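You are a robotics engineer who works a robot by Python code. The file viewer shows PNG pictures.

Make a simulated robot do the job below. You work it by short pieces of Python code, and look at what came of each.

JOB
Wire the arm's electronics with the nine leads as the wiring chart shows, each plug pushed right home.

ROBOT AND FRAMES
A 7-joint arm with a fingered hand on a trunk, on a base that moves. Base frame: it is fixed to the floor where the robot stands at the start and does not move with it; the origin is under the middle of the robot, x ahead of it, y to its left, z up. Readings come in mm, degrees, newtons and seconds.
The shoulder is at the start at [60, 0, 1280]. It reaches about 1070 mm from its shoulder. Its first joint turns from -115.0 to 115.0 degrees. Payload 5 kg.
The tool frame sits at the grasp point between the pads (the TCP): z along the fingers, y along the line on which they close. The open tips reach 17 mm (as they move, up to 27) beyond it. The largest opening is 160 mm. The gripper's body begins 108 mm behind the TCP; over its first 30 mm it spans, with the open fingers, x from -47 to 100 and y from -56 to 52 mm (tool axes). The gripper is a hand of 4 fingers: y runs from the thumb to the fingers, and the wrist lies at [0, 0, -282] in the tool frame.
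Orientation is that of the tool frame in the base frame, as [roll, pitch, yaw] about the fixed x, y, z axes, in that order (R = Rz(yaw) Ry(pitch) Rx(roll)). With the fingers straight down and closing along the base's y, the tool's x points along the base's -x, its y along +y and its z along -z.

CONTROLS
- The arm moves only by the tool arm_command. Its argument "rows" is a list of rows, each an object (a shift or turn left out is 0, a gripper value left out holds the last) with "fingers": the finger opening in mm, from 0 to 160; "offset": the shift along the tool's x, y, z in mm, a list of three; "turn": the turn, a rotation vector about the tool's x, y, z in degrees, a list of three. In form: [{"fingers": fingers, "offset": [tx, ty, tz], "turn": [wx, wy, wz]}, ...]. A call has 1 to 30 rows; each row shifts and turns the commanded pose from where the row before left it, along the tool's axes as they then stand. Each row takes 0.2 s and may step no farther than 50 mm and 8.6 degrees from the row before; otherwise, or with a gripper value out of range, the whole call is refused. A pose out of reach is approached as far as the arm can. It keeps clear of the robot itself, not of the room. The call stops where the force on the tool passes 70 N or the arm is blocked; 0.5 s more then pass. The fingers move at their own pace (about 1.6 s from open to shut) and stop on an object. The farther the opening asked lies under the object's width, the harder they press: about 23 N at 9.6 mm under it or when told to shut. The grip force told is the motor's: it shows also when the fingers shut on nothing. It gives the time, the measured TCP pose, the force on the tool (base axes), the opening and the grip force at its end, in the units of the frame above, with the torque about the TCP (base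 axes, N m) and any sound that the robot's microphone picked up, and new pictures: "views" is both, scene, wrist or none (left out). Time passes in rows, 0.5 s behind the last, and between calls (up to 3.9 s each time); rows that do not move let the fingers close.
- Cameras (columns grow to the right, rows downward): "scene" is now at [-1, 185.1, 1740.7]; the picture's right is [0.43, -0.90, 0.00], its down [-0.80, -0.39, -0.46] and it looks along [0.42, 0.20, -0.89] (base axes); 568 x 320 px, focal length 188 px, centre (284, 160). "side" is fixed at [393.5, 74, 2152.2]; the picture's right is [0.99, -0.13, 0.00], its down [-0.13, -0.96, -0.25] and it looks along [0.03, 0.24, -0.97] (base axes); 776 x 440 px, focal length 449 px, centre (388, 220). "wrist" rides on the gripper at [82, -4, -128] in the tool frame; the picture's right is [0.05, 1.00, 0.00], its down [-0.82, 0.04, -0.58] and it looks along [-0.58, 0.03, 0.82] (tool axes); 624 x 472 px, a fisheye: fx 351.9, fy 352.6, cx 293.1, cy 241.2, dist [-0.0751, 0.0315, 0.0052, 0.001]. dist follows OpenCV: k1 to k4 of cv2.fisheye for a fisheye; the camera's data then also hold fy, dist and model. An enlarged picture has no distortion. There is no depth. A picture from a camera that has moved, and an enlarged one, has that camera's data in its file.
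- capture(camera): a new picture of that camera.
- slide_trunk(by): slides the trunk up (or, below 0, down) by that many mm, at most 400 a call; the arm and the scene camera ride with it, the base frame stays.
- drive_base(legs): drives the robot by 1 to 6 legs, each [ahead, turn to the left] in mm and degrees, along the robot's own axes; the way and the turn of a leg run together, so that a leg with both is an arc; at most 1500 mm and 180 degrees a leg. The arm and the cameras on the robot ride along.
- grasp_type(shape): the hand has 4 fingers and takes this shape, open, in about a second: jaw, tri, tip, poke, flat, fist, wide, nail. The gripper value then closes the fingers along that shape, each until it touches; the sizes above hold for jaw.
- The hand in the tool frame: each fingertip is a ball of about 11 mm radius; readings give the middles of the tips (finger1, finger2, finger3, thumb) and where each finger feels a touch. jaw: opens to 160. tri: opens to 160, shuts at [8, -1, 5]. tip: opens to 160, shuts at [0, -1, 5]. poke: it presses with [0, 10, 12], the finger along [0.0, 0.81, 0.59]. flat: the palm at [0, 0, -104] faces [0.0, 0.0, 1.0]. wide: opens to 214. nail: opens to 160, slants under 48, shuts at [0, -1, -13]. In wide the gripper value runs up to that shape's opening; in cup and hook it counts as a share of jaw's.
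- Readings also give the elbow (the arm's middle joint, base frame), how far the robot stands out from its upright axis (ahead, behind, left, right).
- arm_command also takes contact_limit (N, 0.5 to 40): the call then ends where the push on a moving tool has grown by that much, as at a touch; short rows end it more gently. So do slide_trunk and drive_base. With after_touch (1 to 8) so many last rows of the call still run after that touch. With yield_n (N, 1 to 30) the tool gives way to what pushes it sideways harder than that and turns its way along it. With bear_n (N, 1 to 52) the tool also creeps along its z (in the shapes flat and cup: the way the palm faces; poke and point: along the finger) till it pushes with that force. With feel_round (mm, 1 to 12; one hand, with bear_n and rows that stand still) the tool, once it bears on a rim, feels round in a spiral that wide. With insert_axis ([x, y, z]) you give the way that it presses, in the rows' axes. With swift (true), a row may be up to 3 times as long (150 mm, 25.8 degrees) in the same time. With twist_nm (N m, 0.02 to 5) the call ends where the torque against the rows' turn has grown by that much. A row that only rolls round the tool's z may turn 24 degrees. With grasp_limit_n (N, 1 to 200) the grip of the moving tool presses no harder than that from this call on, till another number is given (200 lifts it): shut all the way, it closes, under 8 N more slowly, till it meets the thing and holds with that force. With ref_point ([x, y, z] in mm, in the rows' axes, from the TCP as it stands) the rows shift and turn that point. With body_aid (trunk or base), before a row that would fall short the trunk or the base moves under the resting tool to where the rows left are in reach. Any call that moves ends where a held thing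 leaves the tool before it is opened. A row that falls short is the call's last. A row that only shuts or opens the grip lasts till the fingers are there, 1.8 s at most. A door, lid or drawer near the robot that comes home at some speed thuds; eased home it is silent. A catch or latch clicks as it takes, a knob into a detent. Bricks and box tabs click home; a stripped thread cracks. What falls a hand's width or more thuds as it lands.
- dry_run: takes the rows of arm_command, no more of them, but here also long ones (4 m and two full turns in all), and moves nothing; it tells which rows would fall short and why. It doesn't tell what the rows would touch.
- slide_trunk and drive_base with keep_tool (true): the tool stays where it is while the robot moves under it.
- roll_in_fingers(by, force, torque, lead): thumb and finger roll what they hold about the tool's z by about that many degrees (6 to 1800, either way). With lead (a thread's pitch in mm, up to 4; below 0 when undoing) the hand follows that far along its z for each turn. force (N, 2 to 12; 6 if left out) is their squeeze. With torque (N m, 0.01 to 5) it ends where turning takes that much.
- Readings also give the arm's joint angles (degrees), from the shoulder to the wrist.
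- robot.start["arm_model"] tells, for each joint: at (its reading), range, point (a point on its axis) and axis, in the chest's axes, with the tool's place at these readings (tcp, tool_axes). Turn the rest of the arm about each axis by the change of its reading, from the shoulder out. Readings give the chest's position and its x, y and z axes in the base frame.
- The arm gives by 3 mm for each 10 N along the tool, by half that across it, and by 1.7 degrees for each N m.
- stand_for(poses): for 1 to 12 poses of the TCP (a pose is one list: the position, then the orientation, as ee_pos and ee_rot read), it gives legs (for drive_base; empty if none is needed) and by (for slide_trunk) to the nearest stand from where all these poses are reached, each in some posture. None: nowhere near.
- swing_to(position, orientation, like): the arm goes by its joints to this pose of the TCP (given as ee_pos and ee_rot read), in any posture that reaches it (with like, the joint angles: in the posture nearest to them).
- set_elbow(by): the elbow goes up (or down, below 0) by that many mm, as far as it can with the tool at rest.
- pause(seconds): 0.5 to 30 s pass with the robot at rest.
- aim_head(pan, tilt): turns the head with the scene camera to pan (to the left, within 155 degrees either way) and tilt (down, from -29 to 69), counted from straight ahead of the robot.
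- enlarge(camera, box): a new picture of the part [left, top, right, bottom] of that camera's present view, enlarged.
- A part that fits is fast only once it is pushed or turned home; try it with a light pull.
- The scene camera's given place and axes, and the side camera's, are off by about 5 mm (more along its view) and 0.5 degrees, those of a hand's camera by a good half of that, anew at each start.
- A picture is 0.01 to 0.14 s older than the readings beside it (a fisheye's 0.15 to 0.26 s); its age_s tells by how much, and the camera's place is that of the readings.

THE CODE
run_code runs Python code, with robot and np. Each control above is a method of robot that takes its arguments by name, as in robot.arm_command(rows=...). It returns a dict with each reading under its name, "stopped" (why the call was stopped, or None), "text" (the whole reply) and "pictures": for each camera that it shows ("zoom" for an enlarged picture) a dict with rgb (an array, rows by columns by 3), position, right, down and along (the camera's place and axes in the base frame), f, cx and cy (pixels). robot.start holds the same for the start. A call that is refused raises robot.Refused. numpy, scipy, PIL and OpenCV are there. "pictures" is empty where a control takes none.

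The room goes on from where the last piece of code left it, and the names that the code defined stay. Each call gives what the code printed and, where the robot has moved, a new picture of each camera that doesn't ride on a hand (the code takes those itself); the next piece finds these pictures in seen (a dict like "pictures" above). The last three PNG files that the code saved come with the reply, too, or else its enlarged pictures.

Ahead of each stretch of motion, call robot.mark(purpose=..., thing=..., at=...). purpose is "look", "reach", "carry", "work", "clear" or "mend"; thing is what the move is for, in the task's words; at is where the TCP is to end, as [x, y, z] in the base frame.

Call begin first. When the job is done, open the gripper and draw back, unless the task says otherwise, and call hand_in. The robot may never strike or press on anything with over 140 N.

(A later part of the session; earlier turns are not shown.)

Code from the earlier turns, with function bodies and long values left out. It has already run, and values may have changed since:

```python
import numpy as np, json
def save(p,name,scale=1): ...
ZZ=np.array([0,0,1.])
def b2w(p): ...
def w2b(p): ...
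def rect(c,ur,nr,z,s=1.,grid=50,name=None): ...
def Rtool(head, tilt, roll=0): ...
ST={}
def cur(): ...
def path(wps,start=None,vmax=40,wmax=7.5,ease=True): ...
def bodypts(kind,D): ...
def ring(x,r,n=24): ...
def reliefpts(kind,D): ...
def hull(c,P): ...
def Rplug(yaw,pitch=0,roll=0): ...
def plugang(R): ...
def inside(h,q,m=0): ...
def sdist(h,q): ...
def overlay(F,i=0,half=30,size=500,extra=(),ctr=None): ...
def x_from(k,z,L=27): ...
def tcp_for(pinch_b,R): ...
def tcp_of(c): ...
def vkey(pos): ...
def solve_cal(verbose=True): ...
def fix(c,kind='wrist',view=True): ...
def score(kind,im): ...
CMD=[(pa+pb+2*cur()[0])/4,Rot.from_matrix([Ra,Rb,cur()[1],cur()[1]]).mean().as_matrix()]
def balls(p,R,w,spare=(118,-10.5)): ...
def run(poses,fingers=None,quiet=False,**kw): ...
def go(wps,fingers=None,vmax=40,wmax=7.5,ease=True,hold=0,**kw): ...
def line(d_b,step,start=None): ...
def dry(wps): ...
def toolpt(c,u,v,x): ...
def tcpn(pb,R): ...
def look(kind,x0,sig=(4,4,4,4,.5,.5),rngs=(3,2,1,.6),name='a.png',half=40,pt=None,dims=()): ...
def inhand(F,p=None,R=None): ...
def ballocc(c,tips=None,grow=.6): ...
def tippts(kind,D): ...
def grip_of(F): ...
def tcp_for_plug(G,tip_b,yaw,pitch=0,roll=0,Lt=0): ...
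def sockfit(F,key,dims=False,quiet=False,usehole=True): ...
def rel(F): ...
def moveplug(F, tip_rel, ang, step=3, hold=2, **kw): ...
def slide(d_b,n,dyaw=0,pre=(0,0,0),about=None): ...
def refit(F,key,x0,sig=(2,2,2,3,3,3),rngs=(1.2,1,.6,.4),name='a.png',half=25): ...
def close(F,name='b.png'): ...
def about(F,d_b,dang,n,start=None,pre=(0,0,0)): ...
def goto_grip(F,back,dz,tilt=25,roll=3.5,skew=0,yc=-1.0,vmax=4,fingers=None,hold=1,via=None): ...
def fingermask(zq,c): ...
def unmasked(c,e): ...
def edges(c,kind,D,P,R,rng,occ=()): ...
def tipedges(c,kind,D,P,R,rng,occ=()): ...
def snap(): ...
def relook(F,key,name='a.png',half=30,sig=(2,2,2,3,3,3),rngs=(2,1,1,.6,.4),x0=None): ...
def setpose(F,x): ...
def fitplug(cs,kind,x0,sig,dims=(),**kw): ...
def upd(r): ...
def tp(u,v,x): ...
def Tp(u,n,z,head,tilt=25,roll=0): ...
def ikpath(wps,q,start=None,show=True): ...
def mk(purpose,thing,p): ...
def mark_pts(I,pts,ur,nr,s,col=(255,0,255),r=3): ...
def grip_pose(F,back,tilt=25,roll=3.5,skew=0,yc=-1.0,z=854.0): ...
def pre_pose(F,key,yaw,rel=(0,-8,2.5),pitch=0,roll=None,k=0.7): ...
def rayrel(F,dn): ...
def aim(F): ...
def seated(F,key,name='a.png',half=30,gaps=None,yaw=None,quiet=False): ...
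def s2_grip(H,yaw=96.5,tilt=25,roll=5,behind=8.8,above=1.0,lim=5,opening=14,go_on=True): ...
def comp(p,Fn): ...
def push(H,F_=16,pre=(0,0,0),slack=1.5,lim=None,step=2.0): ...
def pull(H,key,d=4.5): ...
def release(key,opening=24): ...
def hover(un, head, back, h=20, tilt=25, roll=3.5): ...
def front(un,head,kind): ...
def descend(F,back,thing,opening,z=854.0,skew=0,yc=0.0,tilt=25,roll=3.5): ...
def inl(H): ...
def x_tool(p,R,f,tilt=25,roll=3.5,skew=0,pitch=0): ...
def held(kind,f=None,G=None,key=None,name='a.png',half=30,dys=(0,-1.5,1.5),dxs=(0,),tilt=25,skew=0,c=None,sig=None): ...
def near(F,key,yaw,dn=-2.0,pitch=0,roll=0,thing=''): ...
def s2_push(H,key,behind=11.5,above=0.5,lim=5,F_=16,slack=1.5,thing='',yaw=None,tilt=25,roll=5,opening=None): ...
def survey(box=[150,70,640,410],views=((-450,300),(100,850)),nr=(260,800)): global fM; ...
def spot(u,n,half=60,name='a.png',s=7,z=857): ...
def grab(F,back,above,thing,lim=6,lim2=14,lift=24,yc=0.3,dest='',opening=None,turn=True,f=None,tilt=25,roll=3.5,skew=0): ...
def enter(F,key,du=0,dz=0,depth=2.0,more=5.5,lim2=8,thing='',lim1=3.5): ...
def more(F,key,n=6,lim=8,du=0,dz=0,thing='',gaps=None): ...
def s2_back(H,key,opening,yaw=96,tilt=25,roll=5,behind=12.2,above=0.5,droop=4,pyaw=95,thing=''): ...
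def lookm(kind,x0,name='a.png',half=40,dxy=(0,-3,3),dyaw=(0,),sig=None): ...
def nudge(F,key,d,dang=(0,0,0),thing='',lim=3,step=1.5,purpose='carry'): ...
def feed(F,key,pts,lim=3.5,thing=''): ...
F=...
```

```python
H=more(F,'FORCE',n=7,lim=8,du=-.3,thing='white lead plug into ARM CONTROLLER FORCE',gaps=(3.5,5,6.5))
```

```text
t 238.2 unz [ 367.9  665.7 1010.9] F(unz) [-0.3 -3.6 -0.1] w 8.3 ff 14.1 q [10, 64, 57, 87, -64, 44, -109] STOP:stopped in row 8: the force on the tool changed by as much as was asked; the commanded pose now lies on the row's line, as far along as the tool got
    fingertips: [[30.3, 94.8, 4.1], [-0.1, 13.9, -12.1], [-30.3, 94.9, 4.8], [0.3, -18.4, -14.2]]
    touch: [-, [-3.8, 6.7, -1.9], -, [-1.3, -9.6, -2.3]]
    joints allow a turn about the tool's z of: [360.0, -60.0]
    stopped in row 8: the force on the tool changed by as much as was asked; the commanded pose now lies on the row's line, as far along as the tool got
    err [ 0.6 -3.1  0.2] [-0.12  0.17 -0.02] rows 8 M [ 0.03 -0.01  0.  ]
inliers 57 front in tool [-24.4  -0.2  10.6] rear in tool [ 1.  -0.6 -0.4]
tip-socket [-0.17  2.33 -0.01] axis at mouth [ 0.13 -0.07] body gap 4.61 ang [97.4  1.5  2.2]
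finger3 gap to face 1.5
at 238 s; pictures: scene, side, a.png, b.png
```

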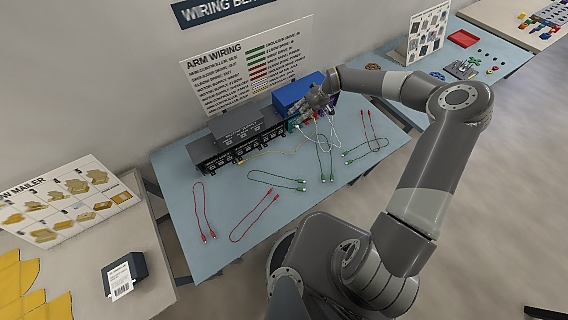

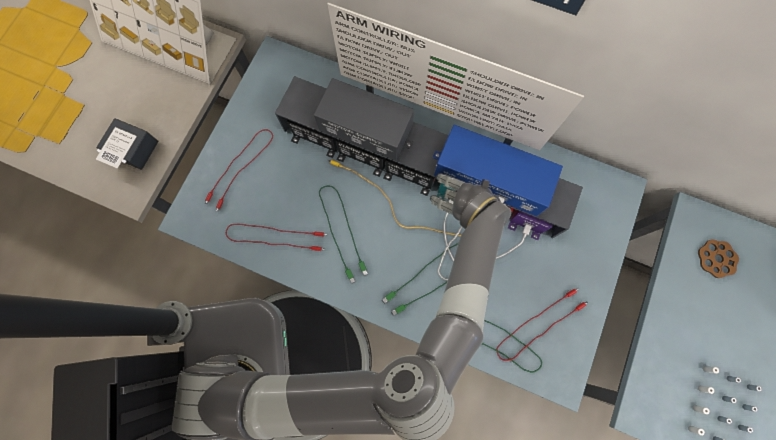

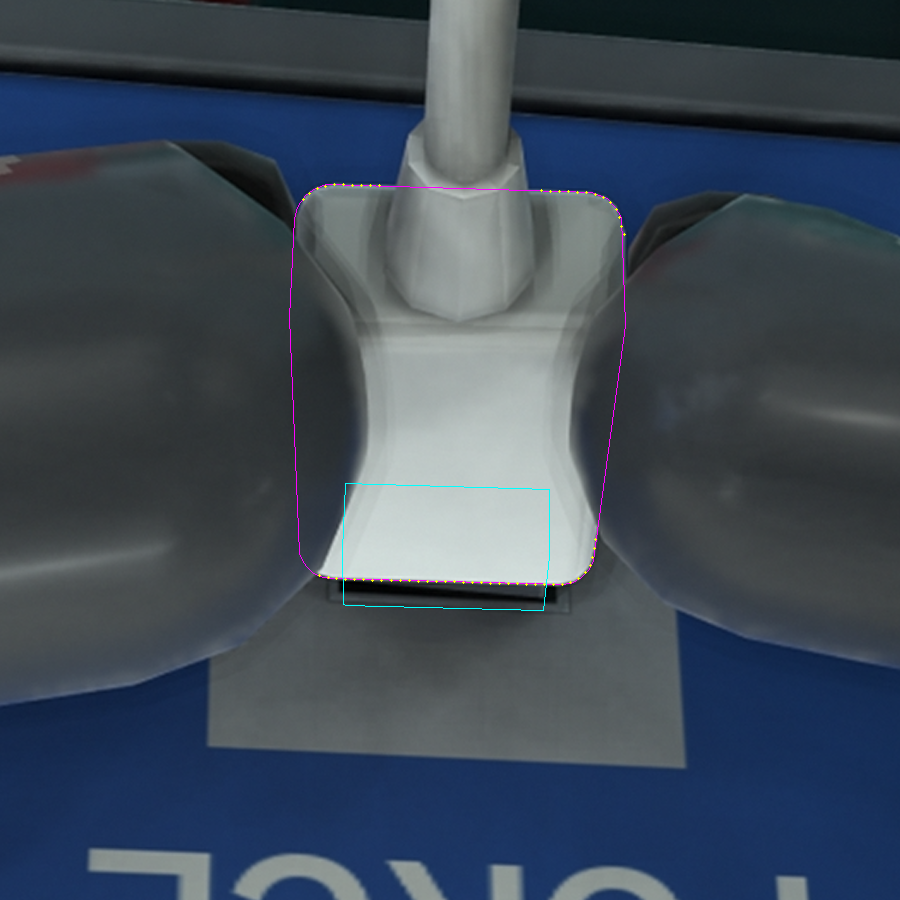

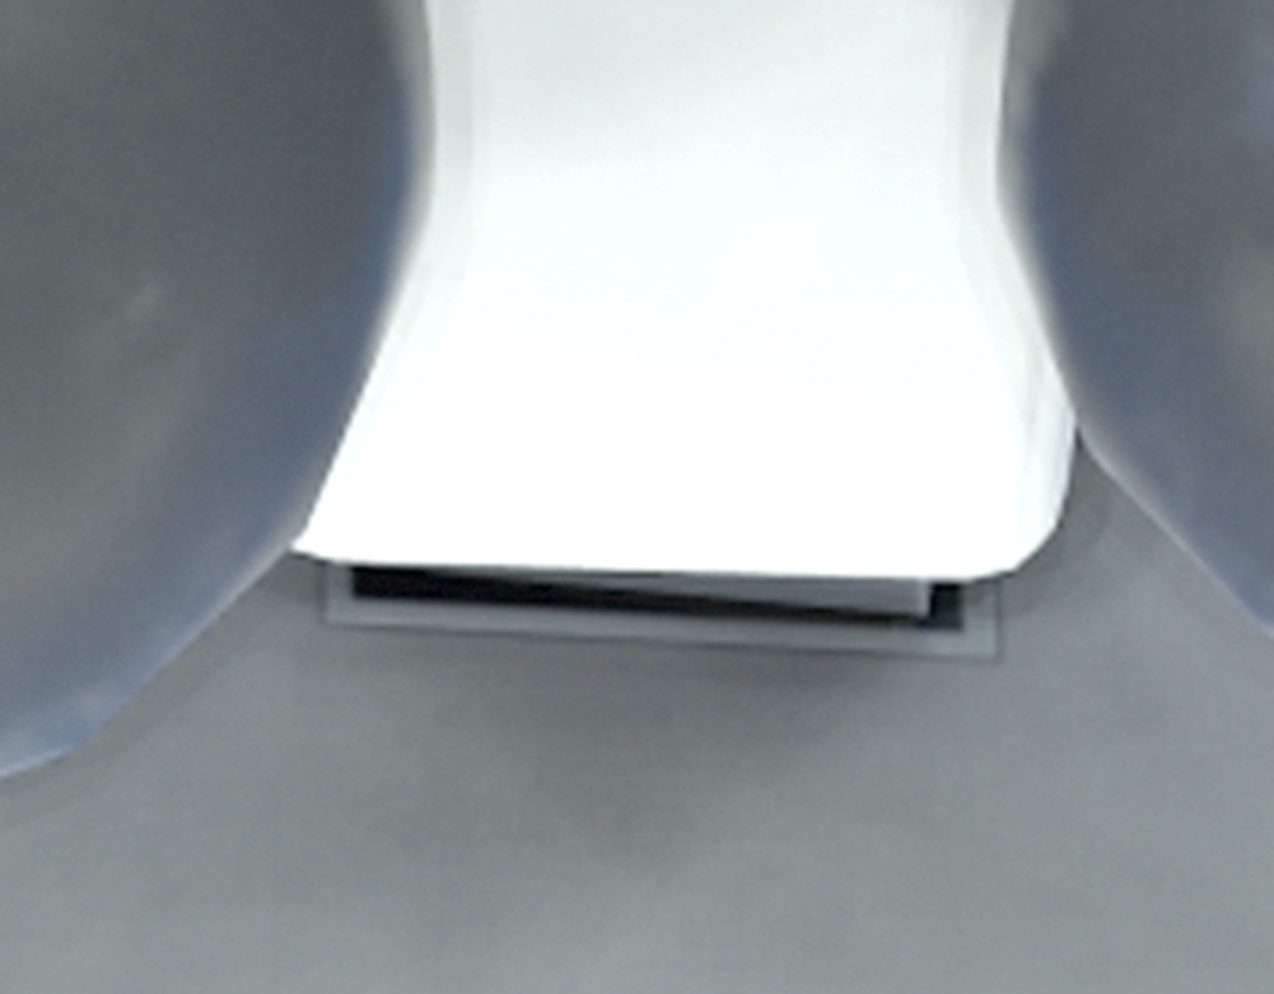

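```python
def finish(H,key,thing,opening,pyaw,droop,F_=18,slack=2.5,behind=11.5,above=0.5,maxgap=7,**kw):
    H=s2_back(H,key,opening,pyaw=pyaw,droop=droop,behind=behind+.7,above=above,thing=thing,**kw)
    gap=H['S'][1]-w2b(H['P'])[1]
    if inl(H)<80 or gap>maxgap or H['x'][4]>12: print('CHECK'); return H
    H=s2_push(H,key,behind=behind,above=above,F_=F_,slack=slack,thing=thing)
    if H['snap']: H=pull(H,key); print('HOME',key)
    return H
H=finish(H,'FORCE','white lead plug in ARM CONTROLLER FORCE',21,96.5,3)
```

```text
back by [ -1.5  -8.  -12.4]
t 240.5 unz [367.7 657.8 999. ] F(unz) [ 0.1 -0.3  0.6] w 20.7 ff 0.1 q [11, 66, 58, 87, -62, 44, -111] 
    mean force: [0.47, -0.06, 0.09]
    fingertips: [[30.1, 125.3, -14.6], [-0.2, 20.7, -11.7], [-29.9, 123.4, -13.2], [0.7, -23.2, -14.1]]
    joints allow a turn about the tool's z of: [360.0, -60.0]
    err [1.4 0.  0.5] [ 0.01 -0.1  -0.  ] rows 7 M [ 0.01  0.01 -0.02]
inliers 129 front in tool [-36.1   0.3   2.9] rear in tool [-10.9  -0.4  -8.3]
tip-socket [-0.32  2.82 -0.19] axis at mouth [ 0.06 -0.25] body gap 4.12 ang [97.5  1.3  1.9]
finger3 gap to face 18.5
shift [-0.8  0.2  0.8] straighten [-5.4  0.   1.6] gap 4.1
grip 1.0 4.9 [[0.1, 10.2, -12.0], [-0.7, -13.6, -13.6]] [None, [-3.2, 2.0, -11.0], None, [-1.4, -3.5, -11.4]]
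t 244.9 unz [362.2 664.1 999.3] F(unz) [  2.4 -14.8   0. ] w 1.2 ff 4.7 q [10, 66, 57, 86, -62, 44, -109] 
    fingertips: [[30.1, 100.1, 1.9], [-0.1, 8.9, -12.2], [-29.9, 99.9, 2.3], [0.2, -15.0, -14.2]]
    touch: [-, [-1.1, 1.3, -10.5], -, [-7.8, -9.7, -10.0]]
    joints allow a turn about the tool's z of: [360.0, -60.0]
    heard: snap
    err [ 4.1 -6.4 -2.5] [ 0.01 -0.1  -0.5 ] rows 10 M [ 0.15  0.06 -0.17]
inliers 65 front in tool [-33.6  -4.7   2.5] rear in tool [-8.6 -1.7 -8.8]
tip-socket [-0.25  7.23  0.09] axis at mouth [-0.33  0.08] body gap -0.23 ang [89.4  0.1 -1. ]
finger3 gap to face 2.4
t 246.4 unz [ 362.8  661.5 1000.1] F(unz) [ 0.2  5.8 -0.2] w 0.2 ff 4.9 q [10, 66, 57, 87, -62, 43, -110] 
    mean force: [1.99, 3.11, -0.37]
    fingertips: [[29.9, 102.5, 1.5], [0.2, 9.2, -10.6], [-30.0, 101.4, 1.0], [0.6, -14.0, -12.5]]
    touch: [-, [-2.8, 1.0, -9.7], -, [-2.7, -5.3, -9.3]]
    joints allow a turn about the tool's z of: [360.0, -60.0]
    err [ 1.5  1.9 -0.4] [ 0.11 -0.1   0.2 ] rows 5 M [-0.02 -0.02  0.03]
inliers 70 front in tool [-35.7  -5.7   3.5] rear in tool [-10.4  -2.2  -7. ]
tip-socket [-0.2   7.21  0.29] axis at mouth [-0.35  0.05] body gap -0.21 ang [88.9  1.8 -0.9]
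finger3 gap to face 6.7
HOME FORCE
at 246 s; pictures: scene, side, b.png, a.png
```

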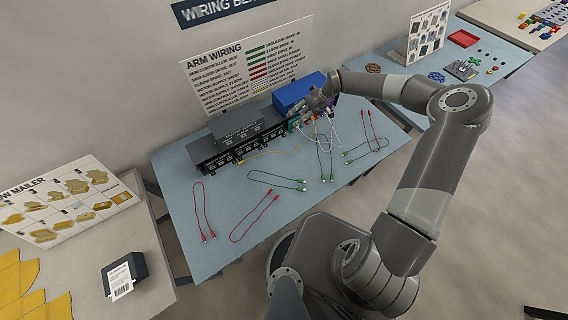

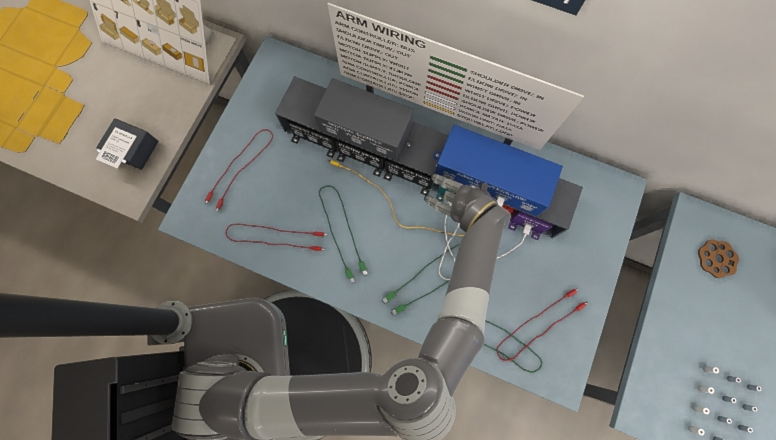

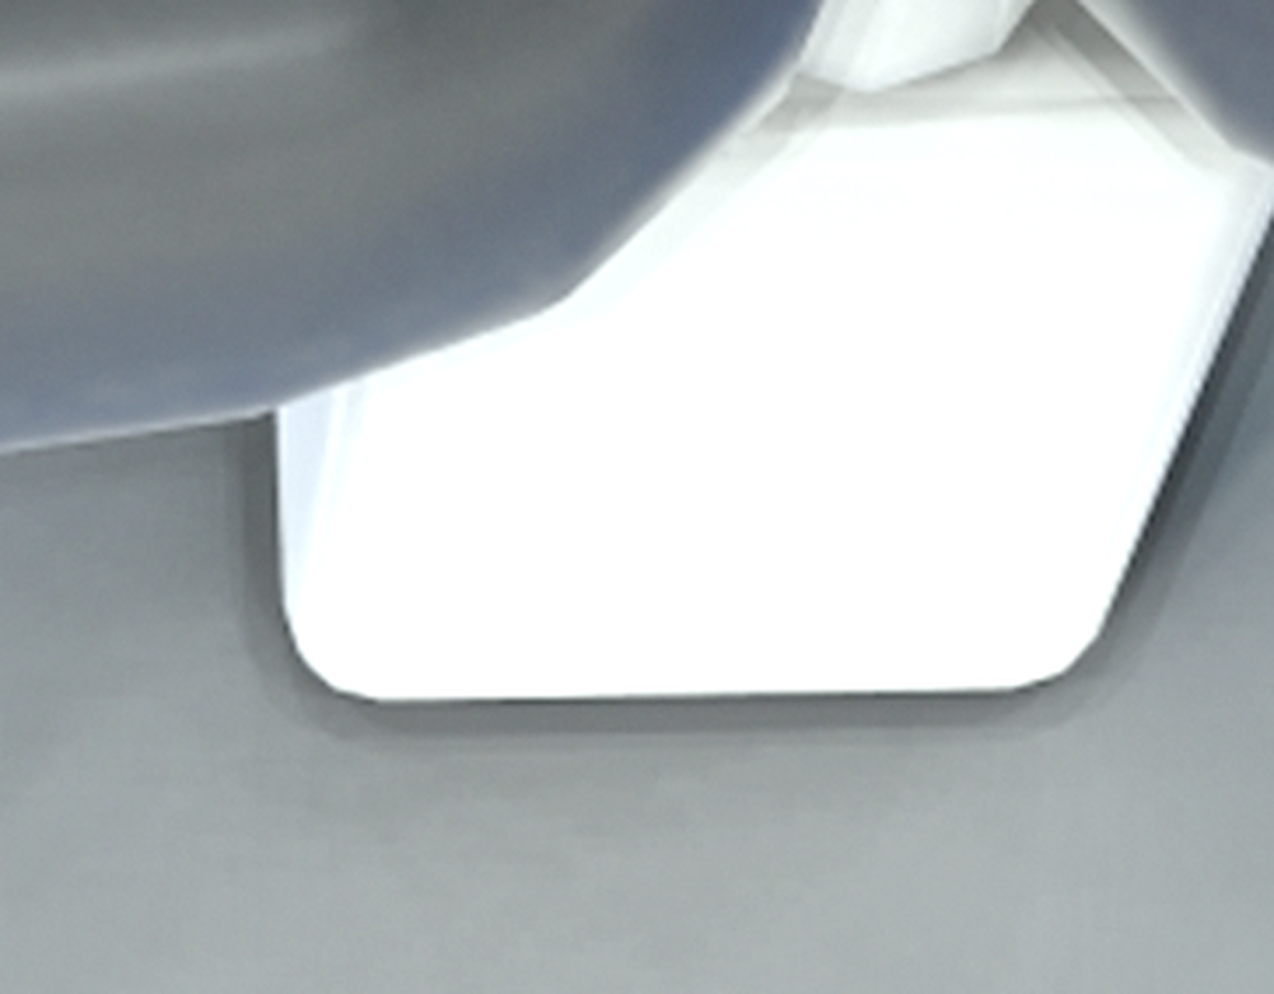

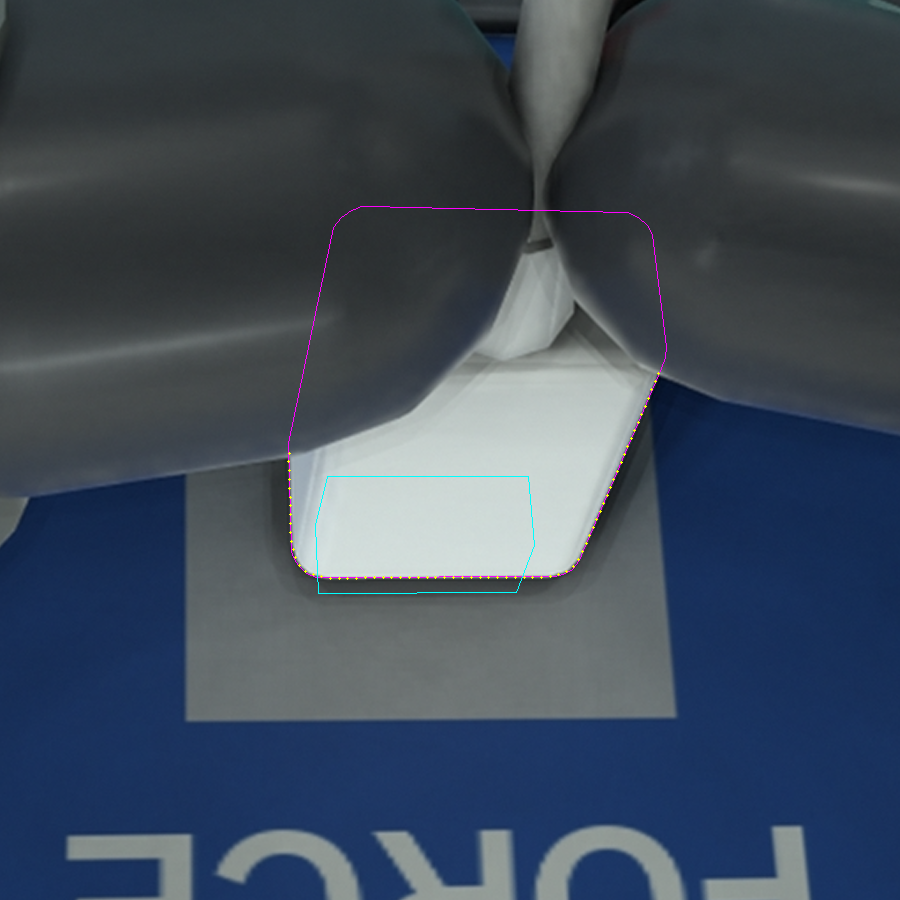

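```python
release('ARM CONTROLLER FORCE',20)
hv=Tp(14,673,880,100,25,4)
w=[Tp(320,612,1045,98,25,4),Tp(140,610,985,100,25,4),Tp(25,655,915,100,25,4),hv]
dry(w+[Tp(14,680,854,100,25,4),Tp(90,608,854,125,25,4),Tp(42,606,854,165,25,4)])
mk('reach','yellow lead, free end',hv[0])
r=go(w,fingers=10,vmax=40,hold=2)
c=snap(); print(w2b(tcp_of(c)[0])); rect(fix(c,view=False),(-90,110),(570,710),855,6,10,'b.png'); save(c,'a.png',1.6)
zc=spot(-20,630,90,'c.png',5)
```

```text
every row is in reach

t 252.3 unz [ 14.5 672.9 878.2] F(unz) [-0.5 -0.2  0.2] w 10.6 ff 0.0 q [-39, 58, 25, 103, -99, 11, -17] 
    mean force: [0.45, 0.45, -0.27]
    fingertips: [[30.0, 124.7, -14.7], [-0.1, 15.4, -12.2], [-30.6, 125.4, -15.4], [0.1, -18.1, -13.8]]
    joints allow a turn about the tool's z of: [240.0, -230.0]
    err [ 0.5 -0.1 -1.8] [-0.02 -0.11 -0.26] rows 15 M [ 0.    0.   -0.04]
[ 14.80352587 673.94840277 878.30216597]
at 252 s; pictures: scene, side, b.png, a.png, c.png
```

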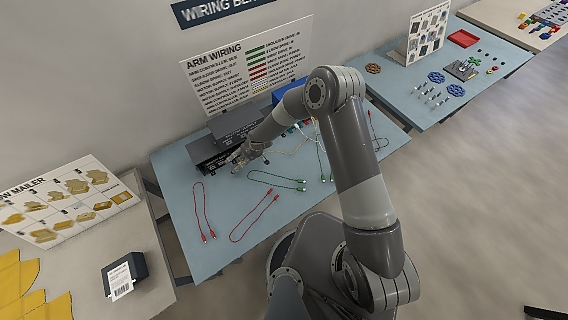

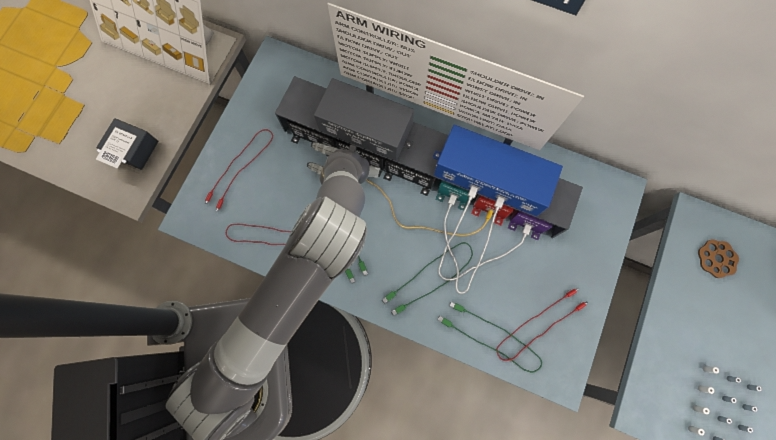

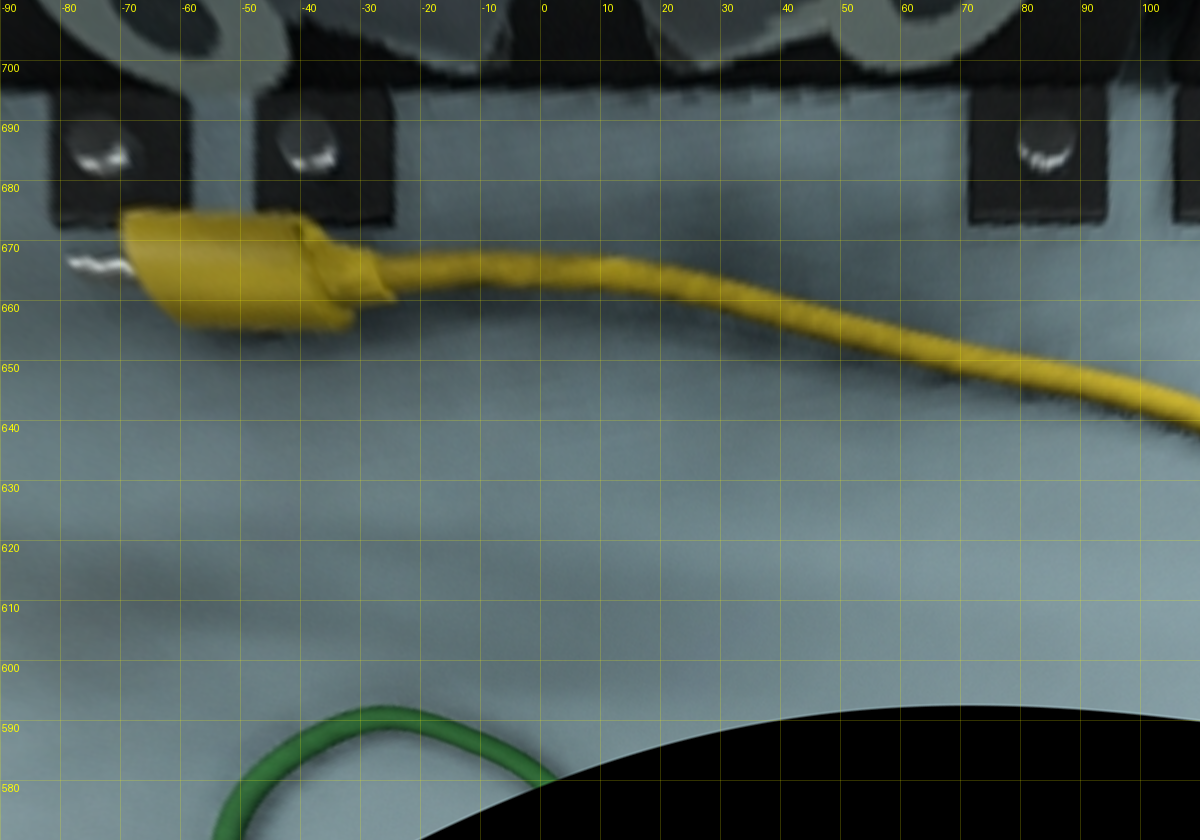

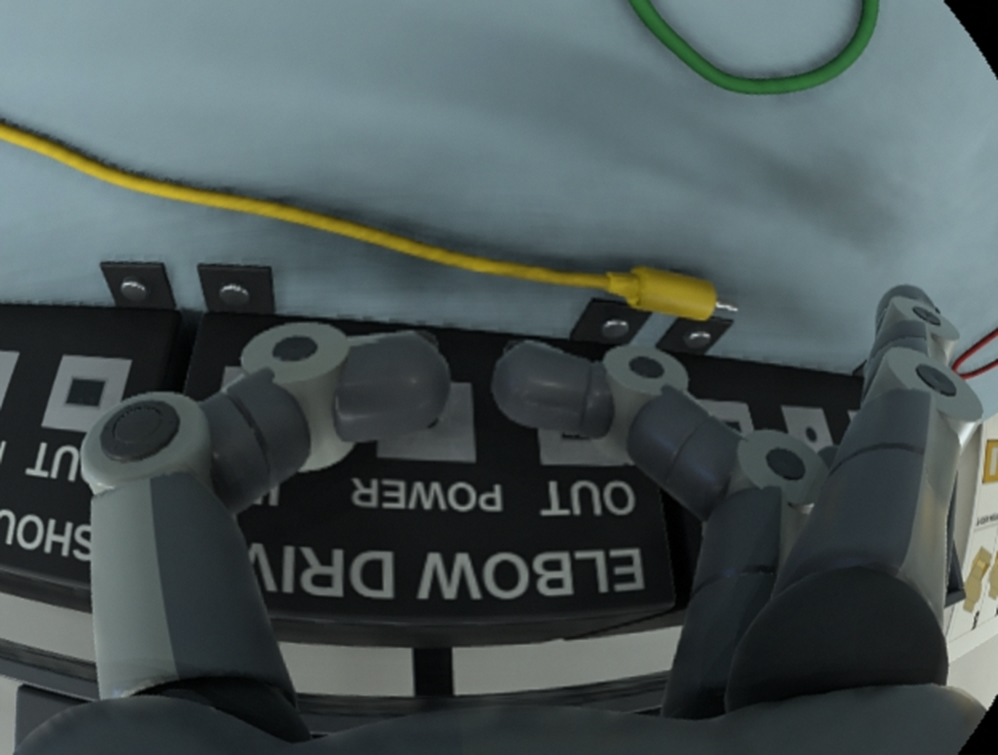

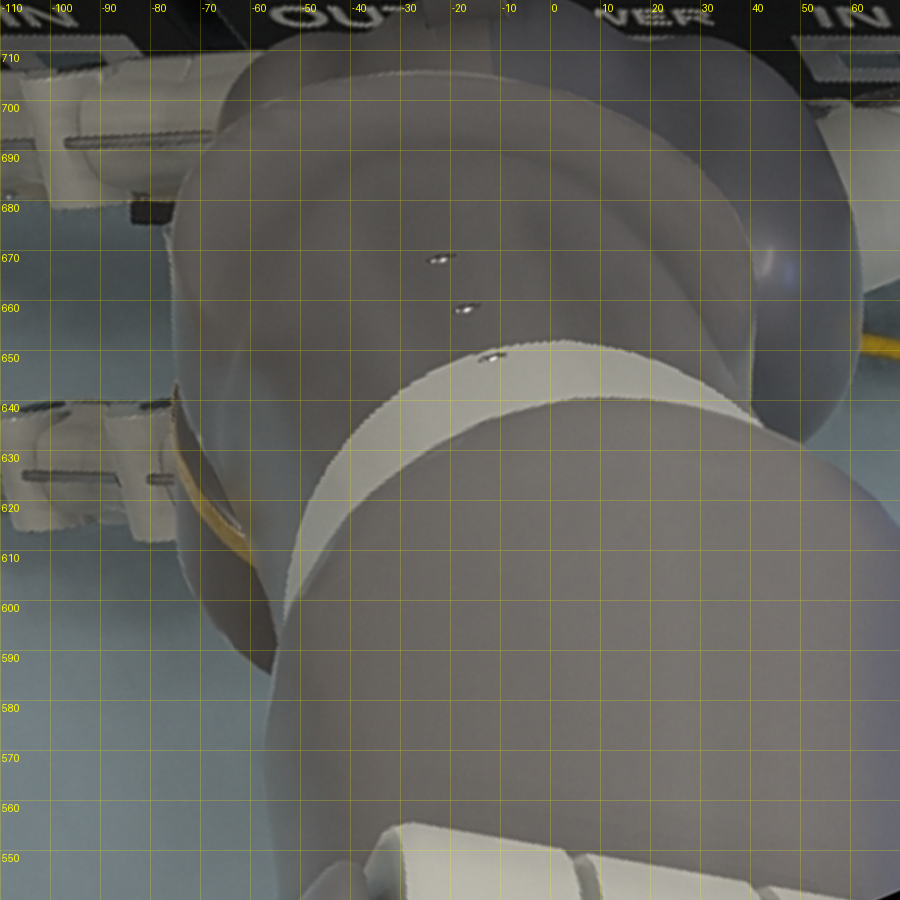

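```python
p,R=tcp_of(c); pm=(p+cur()[0])/2; sh=b2w([20,680,854.8])-pm; t=CMD[0]+sh; R1=Rtool(100,25,6)
mk('reach','yellow lead, free end',t)
ps=path([(t+ZZ*10,R1),(t,R1)],tuple(CMD),5,3,False); ps+=[ps[-1]]
r=run(ps,fingers=10,contact_limit=4)
if not r['stopped'] or cur()[0][2]<857:
    t=CMD[0]; mk('carry','yellow lead, drawn clear of the boxes',t+b2w([70,-85,0]))
    r=go([(t+b2w([4,-16,0]),R1),(t+b2w([70,-85,0]),Rtool(104,25,6))],fingers=10,vmax=5,ease=False,hold=1,contact_limit=8)
c=snap(); print(w2b(tcp_of(c)[0])); rect(fix(c,view=False),(-60,160),(540,710),855,5.5,10,'b.png'); save(c,'a.png',1.6)
```

```text
t 253.9 unz [ 20.9 681.9 855.6] F(unz) [-1.1 -0.1  0.3] w 10.6 ff 0.1 q [-38, 62, 24, 99, -95, 8, -22] 
    fingertips: [[30.0, 124.7, -14.7], [-0.1, 15.4, -12.2], [-30.6, 125.4, -15.4], [0.1, -18.1, -13.8]]
    joints allow a turn about the tool's z of: [240.0, -230.0]
    err [ 1.5  2.3 -0.9] [ 0.06 -0.1   0.16] rows 7 M [ 0.04 -0.01 -0.01]
t 259.1 unz [ 91.  596.6 854.2] F(unz) [-0.2 -0.1 -0.3] w 10.6 ff 0.2 q [-18, 62, 34, 113, -128, 13, -10] 
    fingertips: [[30.0, 124.7, -14.7], [-0.1, 15.4, -12.2], [-30.6, 125.4, -15.4], [0.1, -18.1, -13.8]]
    joints allow a turn about the tool's z of: [250.0, -200.0]
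    err [ 1.6  2.  -2.3] [ 0.12 -0.36 -0.26] rows 24 M [ 0.    0.   -0.01]
[ 92.40563141 596.49916471 854.70101283]
at 259 s; pictures: scene, side, b.png, a.png
```

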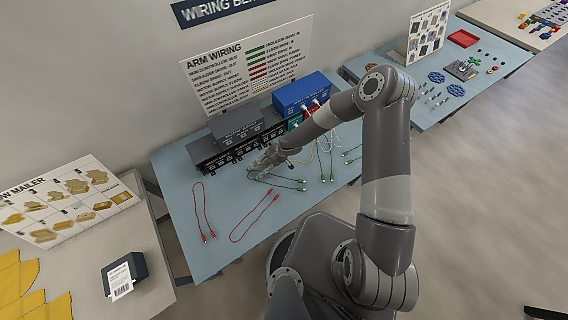

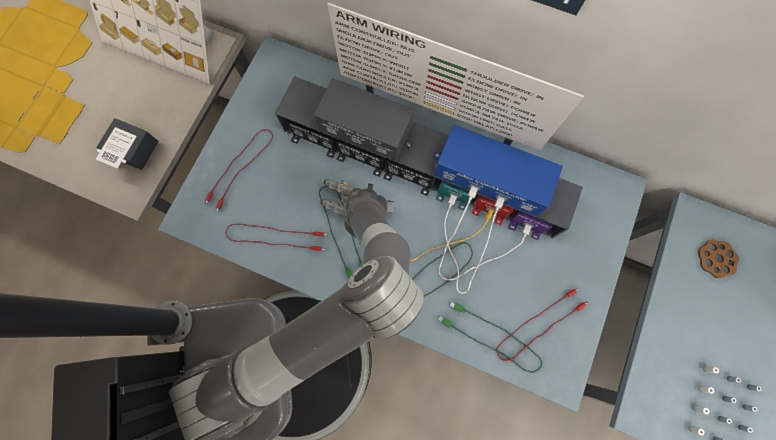

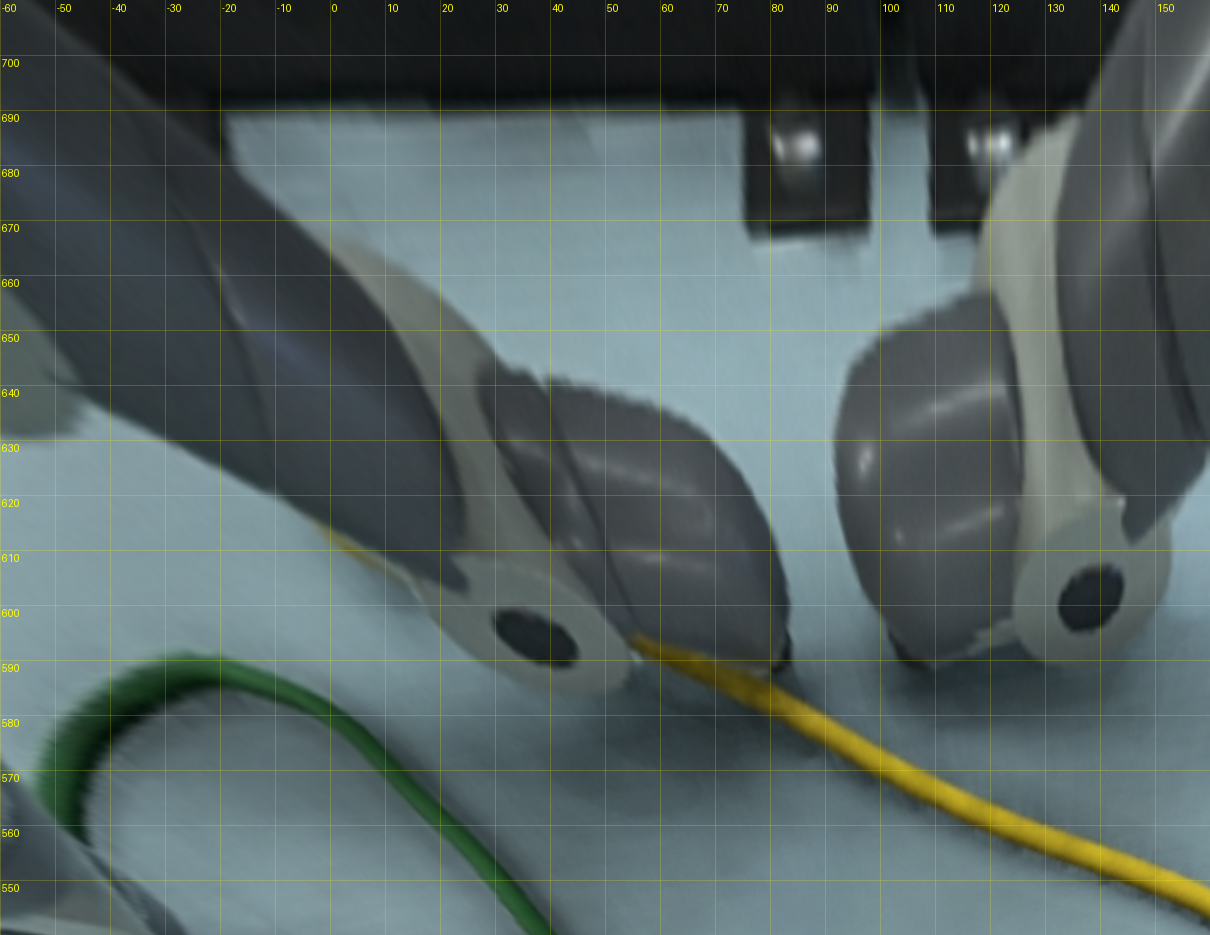

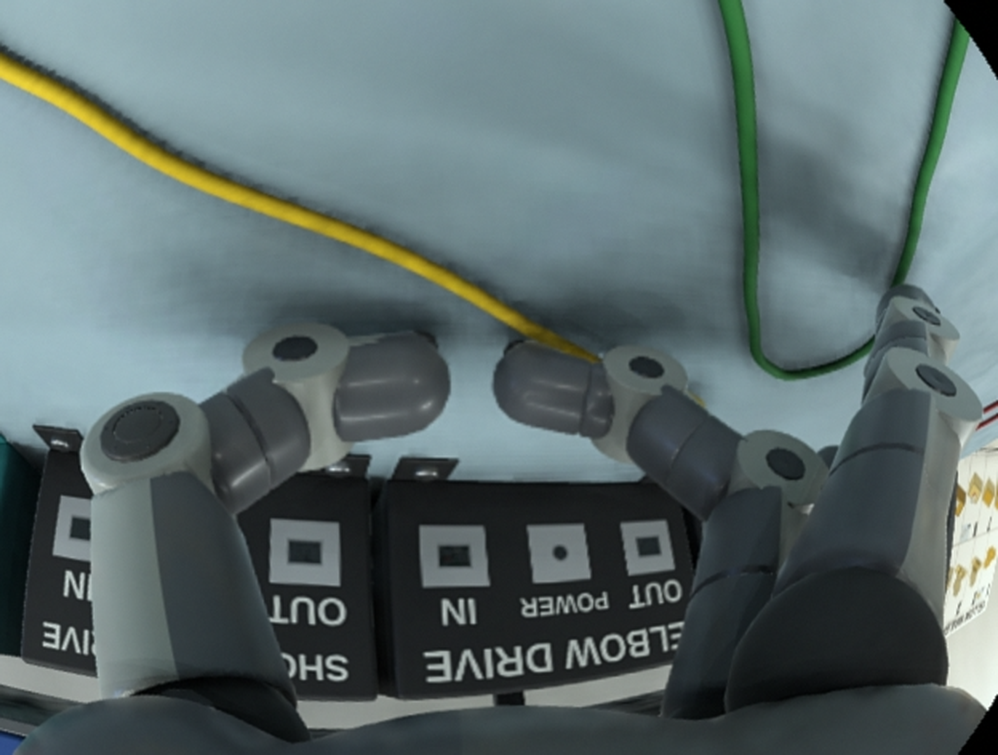

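```python
hv=hover((18,608),157,21,h=20,roll=5)
w=[(CMD[0]+ZZ*14+b2w([0,2,0]),CMD[1]),Tp(58,600,884,132,25,5.5),hv]
dry(w)
mk('reach','yellow lead plug (second end)',hv[0])
r=go(w,fingers=23,vmax=18,wmax=6,hold=2)
c=snap(); rect(fix(c,view=False),(-60,120),(540,680),857.5,6,10,'b.png')
F=lookm('Y',front((18,608),157,'Y'),dxy=(0,-6,6))
```

```text
every row is in reach

t 261.8 unz [ 29.1 605.9 871.6] F(unz) [-0.6  0.9  0.1] w 21.7 ff 0.0 q [-42, 58, 10, 96, -136, -36, -10] 
    mean force: [0.29, -0.55, -0.33]
    fingertips: [[30.0, 124.7, -14.7], [-0.2, 21.9, -12.4], [-30.6, 125.4, -15.4], [0.9, -23.8, -14.2]]
    joints allow a turn about the tool's z of: [190.0, -180.0]
    err [ 2.8  1.4 -2.4] [-0.03 -0.09 -0.06] rows 13 M [ 0.    0.01 -0.01]
inl 145 x [  2.9 615.3 856.6 156.4   0.7   0. ] tcp [ 28.1 605.6 871.8] back 26.8 y at grip -0.2
at 262 s; pictures: scene, side, b.png, a.png
```

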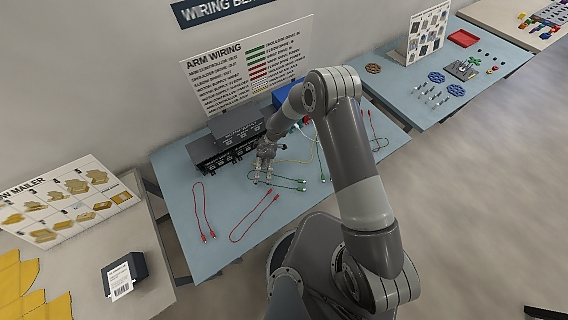

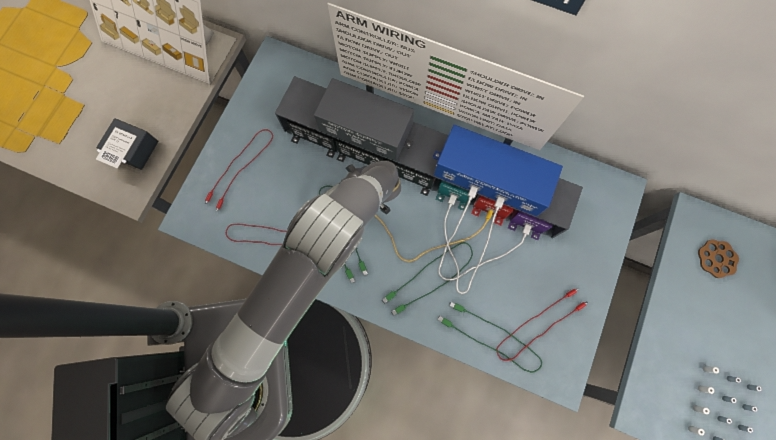

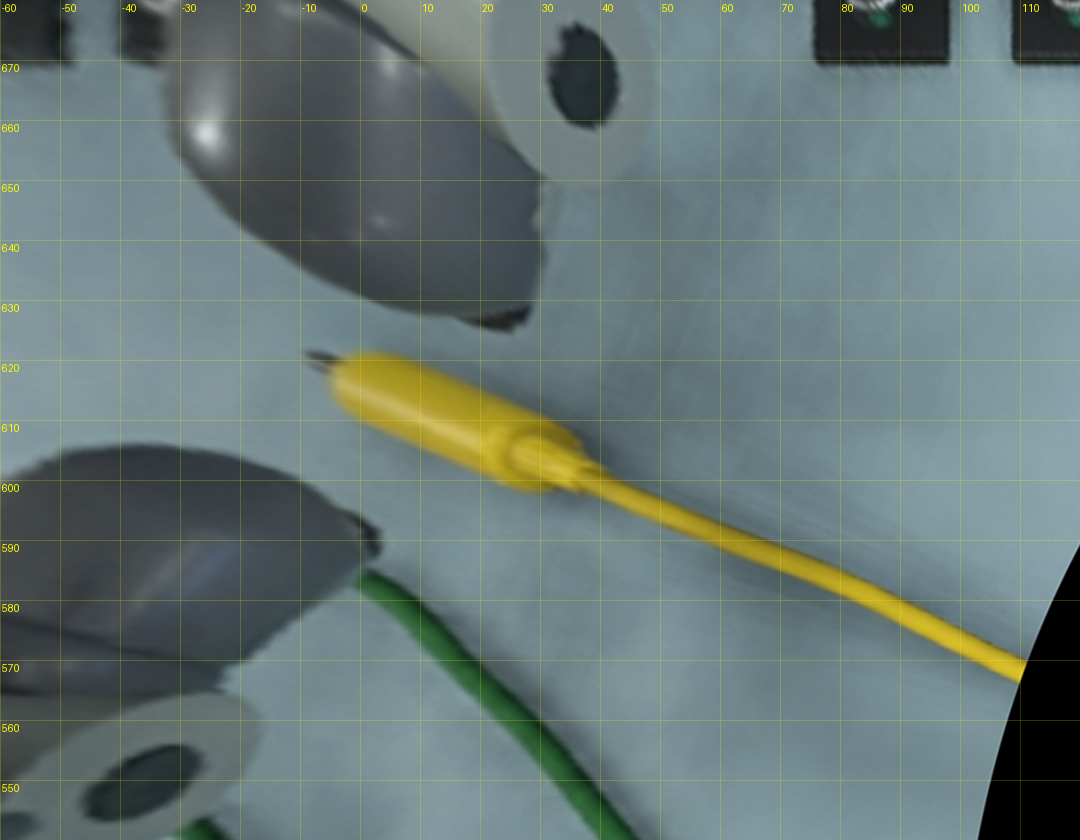

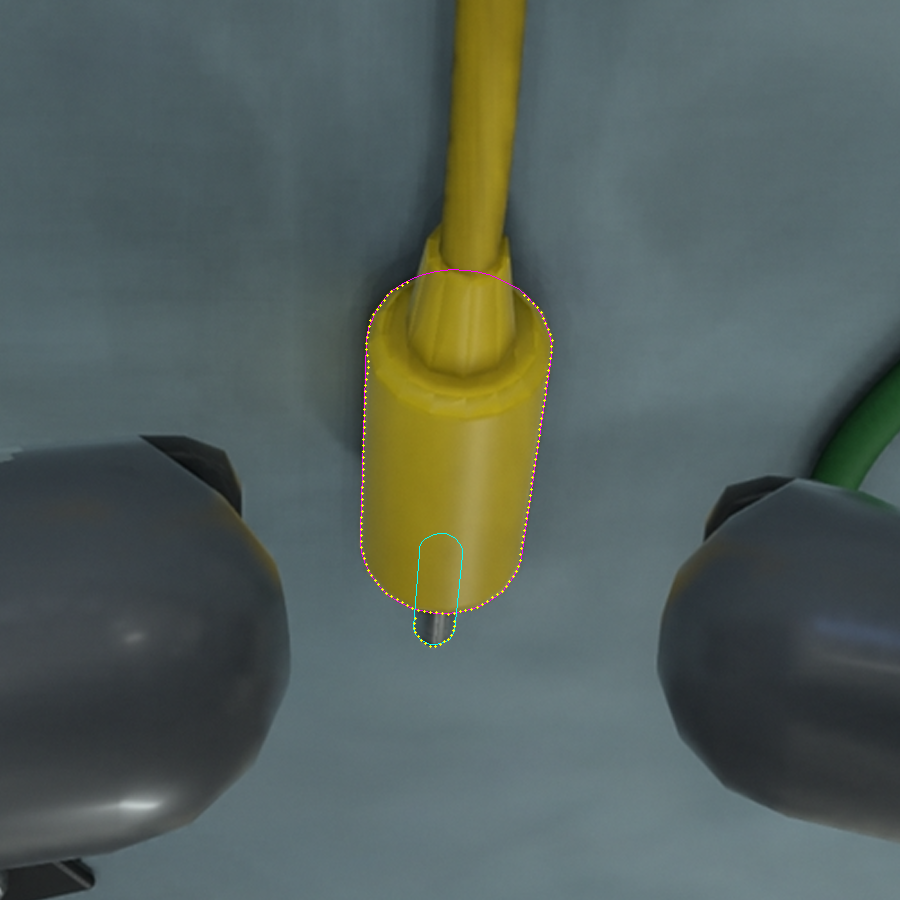

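```python
F=descend(F,21.5,'yellow lead plug (second end)',22,z=854.6,roll=4.5,yc=-0.3)
F=grab(F,21.5,3.2,'yellow lead plug (second end)',lim=8,lim2=15,yc=-0.3,roll=4.5,dest=' to ARM CONTROLLER STOP')
```

```text
t 263.2 unz [ 22.2 606.9 854.4] F(unz) [-0.9  0.3 -0.5] w 22.7 ff 0.1 q [-42, 60, 10, 96, -136, -33, -11] 
    fingertips: [[30.0, 124.7, -14.7], [0.2, 20.9, -12.2], [-30.6, 125.4, -15.4], [0.9, -23.8, -14.2]]
    joints allow a turn about the tool's z of: [190.0, -180.0]
    err [ 1.6  1.5 -2.5] [-0.08 -0.09  0.14] rows 5 M [ 0.02  0.03 -0.01]
Y fit [  3.07 615.92 857.23 156.2    0.96   0.  ] sd [0.33 0.13 0.18 0.13 0.28 0.01] n 142 med 0.34
tcp cam [ 21.  607.4 855.6] front in tool [-18.7  -0.6   6.8] axis in tool [-0.914 -0.002  0.405]
back 19.9 y at grip -0.5 axis above tcp 1.6
shift [ 1.6 -0.5 -1.6]
down [ 24.  606.6 853.5] [-0.9 -0.3 -0.1] None None
shut 5.8 7.9 [[29.7, 116.1, -8.2], [0.4, 11.8, -12.7], [-29.8, 101.2, 2.3], [0.6, -16.7, -14.1]] [[34.5, 115.5, 0.9], [-1.7, 3.3, -3.3], None, [-1.1, -7.0, -4.1]]
t 267.8 unz [ 23.5 608.  877. ] F(unz) [-0.3  0.1  0.5] w 3.7 ff 6.9 q [-42, 57, 10, 97, -135, -35, -10] 
    fingertips: [[29.7, 96.1, 3.8], [-0.3, 12.2, -10.4], [-30.0, 96.2, 4.5], [-0.3, -16.6, -12.8]]
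    touch: [-, [-2.2, 4.2, -3.0], -, [0.3, -8.1, -3.0]]
    joints allow a turn about the tool's z of: [190.0, -180.0]
    err [ 1.2  3.2 -2.4] [-0.04 -0.22  0.19] rows 3 M [-0.01 -0.05  0.  ]
inl 60 x [  4.3 619.1 882.3 155.9   3.3   0.9] Lc 11.9 front in tool [-21.4  -1.5   5.3] axis in tool [-0.931 -0.005  0.366]
at 268 s; pictures: scene, side, a.png
```

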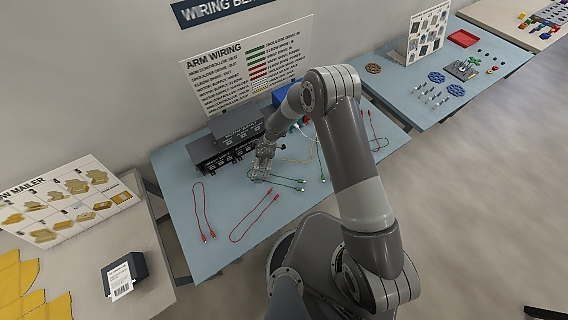

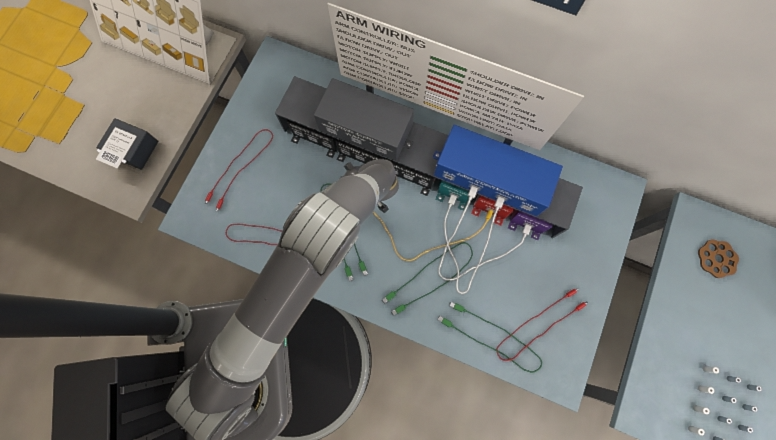

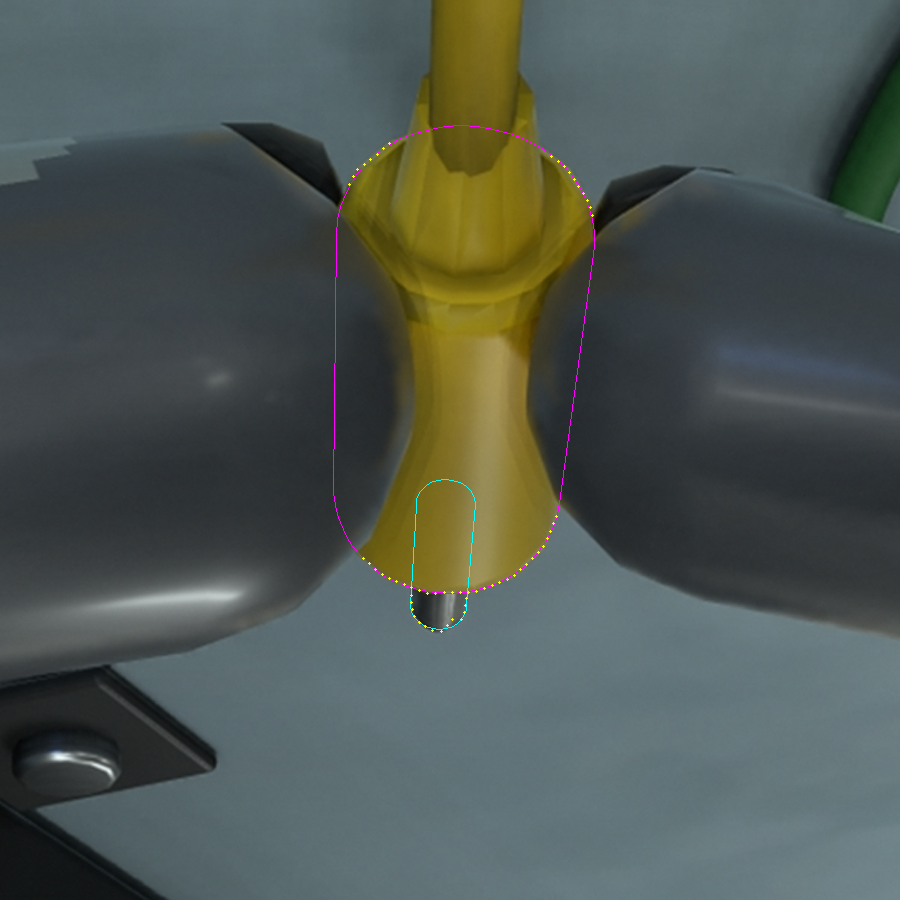

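```python
t,Rt=pre_pose(F,'STOP',96.5,(2.2,-10,5.5),pitch=1,k=0.2)
w=[Tp(50,575,950,145,25,4.5),Tp(250,550,1075,115,24,4.5),Tp(470,585,1070,99,23,4.5),(t+b2w([1,-22,14]),Rt),(t,Rt)]
print(w2b(t)); dry(w); q=ikpath(w,np.array(ST['joint angles']))
```

```text
[ 513.59759595  652.11896517 1013.78599337]
every row is in reach

end [-16.0, 60.0, -1.0, 60.0, -136.0, -60.0, 41.0] e 0.000 | q5 -136.0 -121.0 q6 -60.0 -34.0 q7 -11.0 41.0 maxstep 8.0
at 268 s; pictures: scene, side
```

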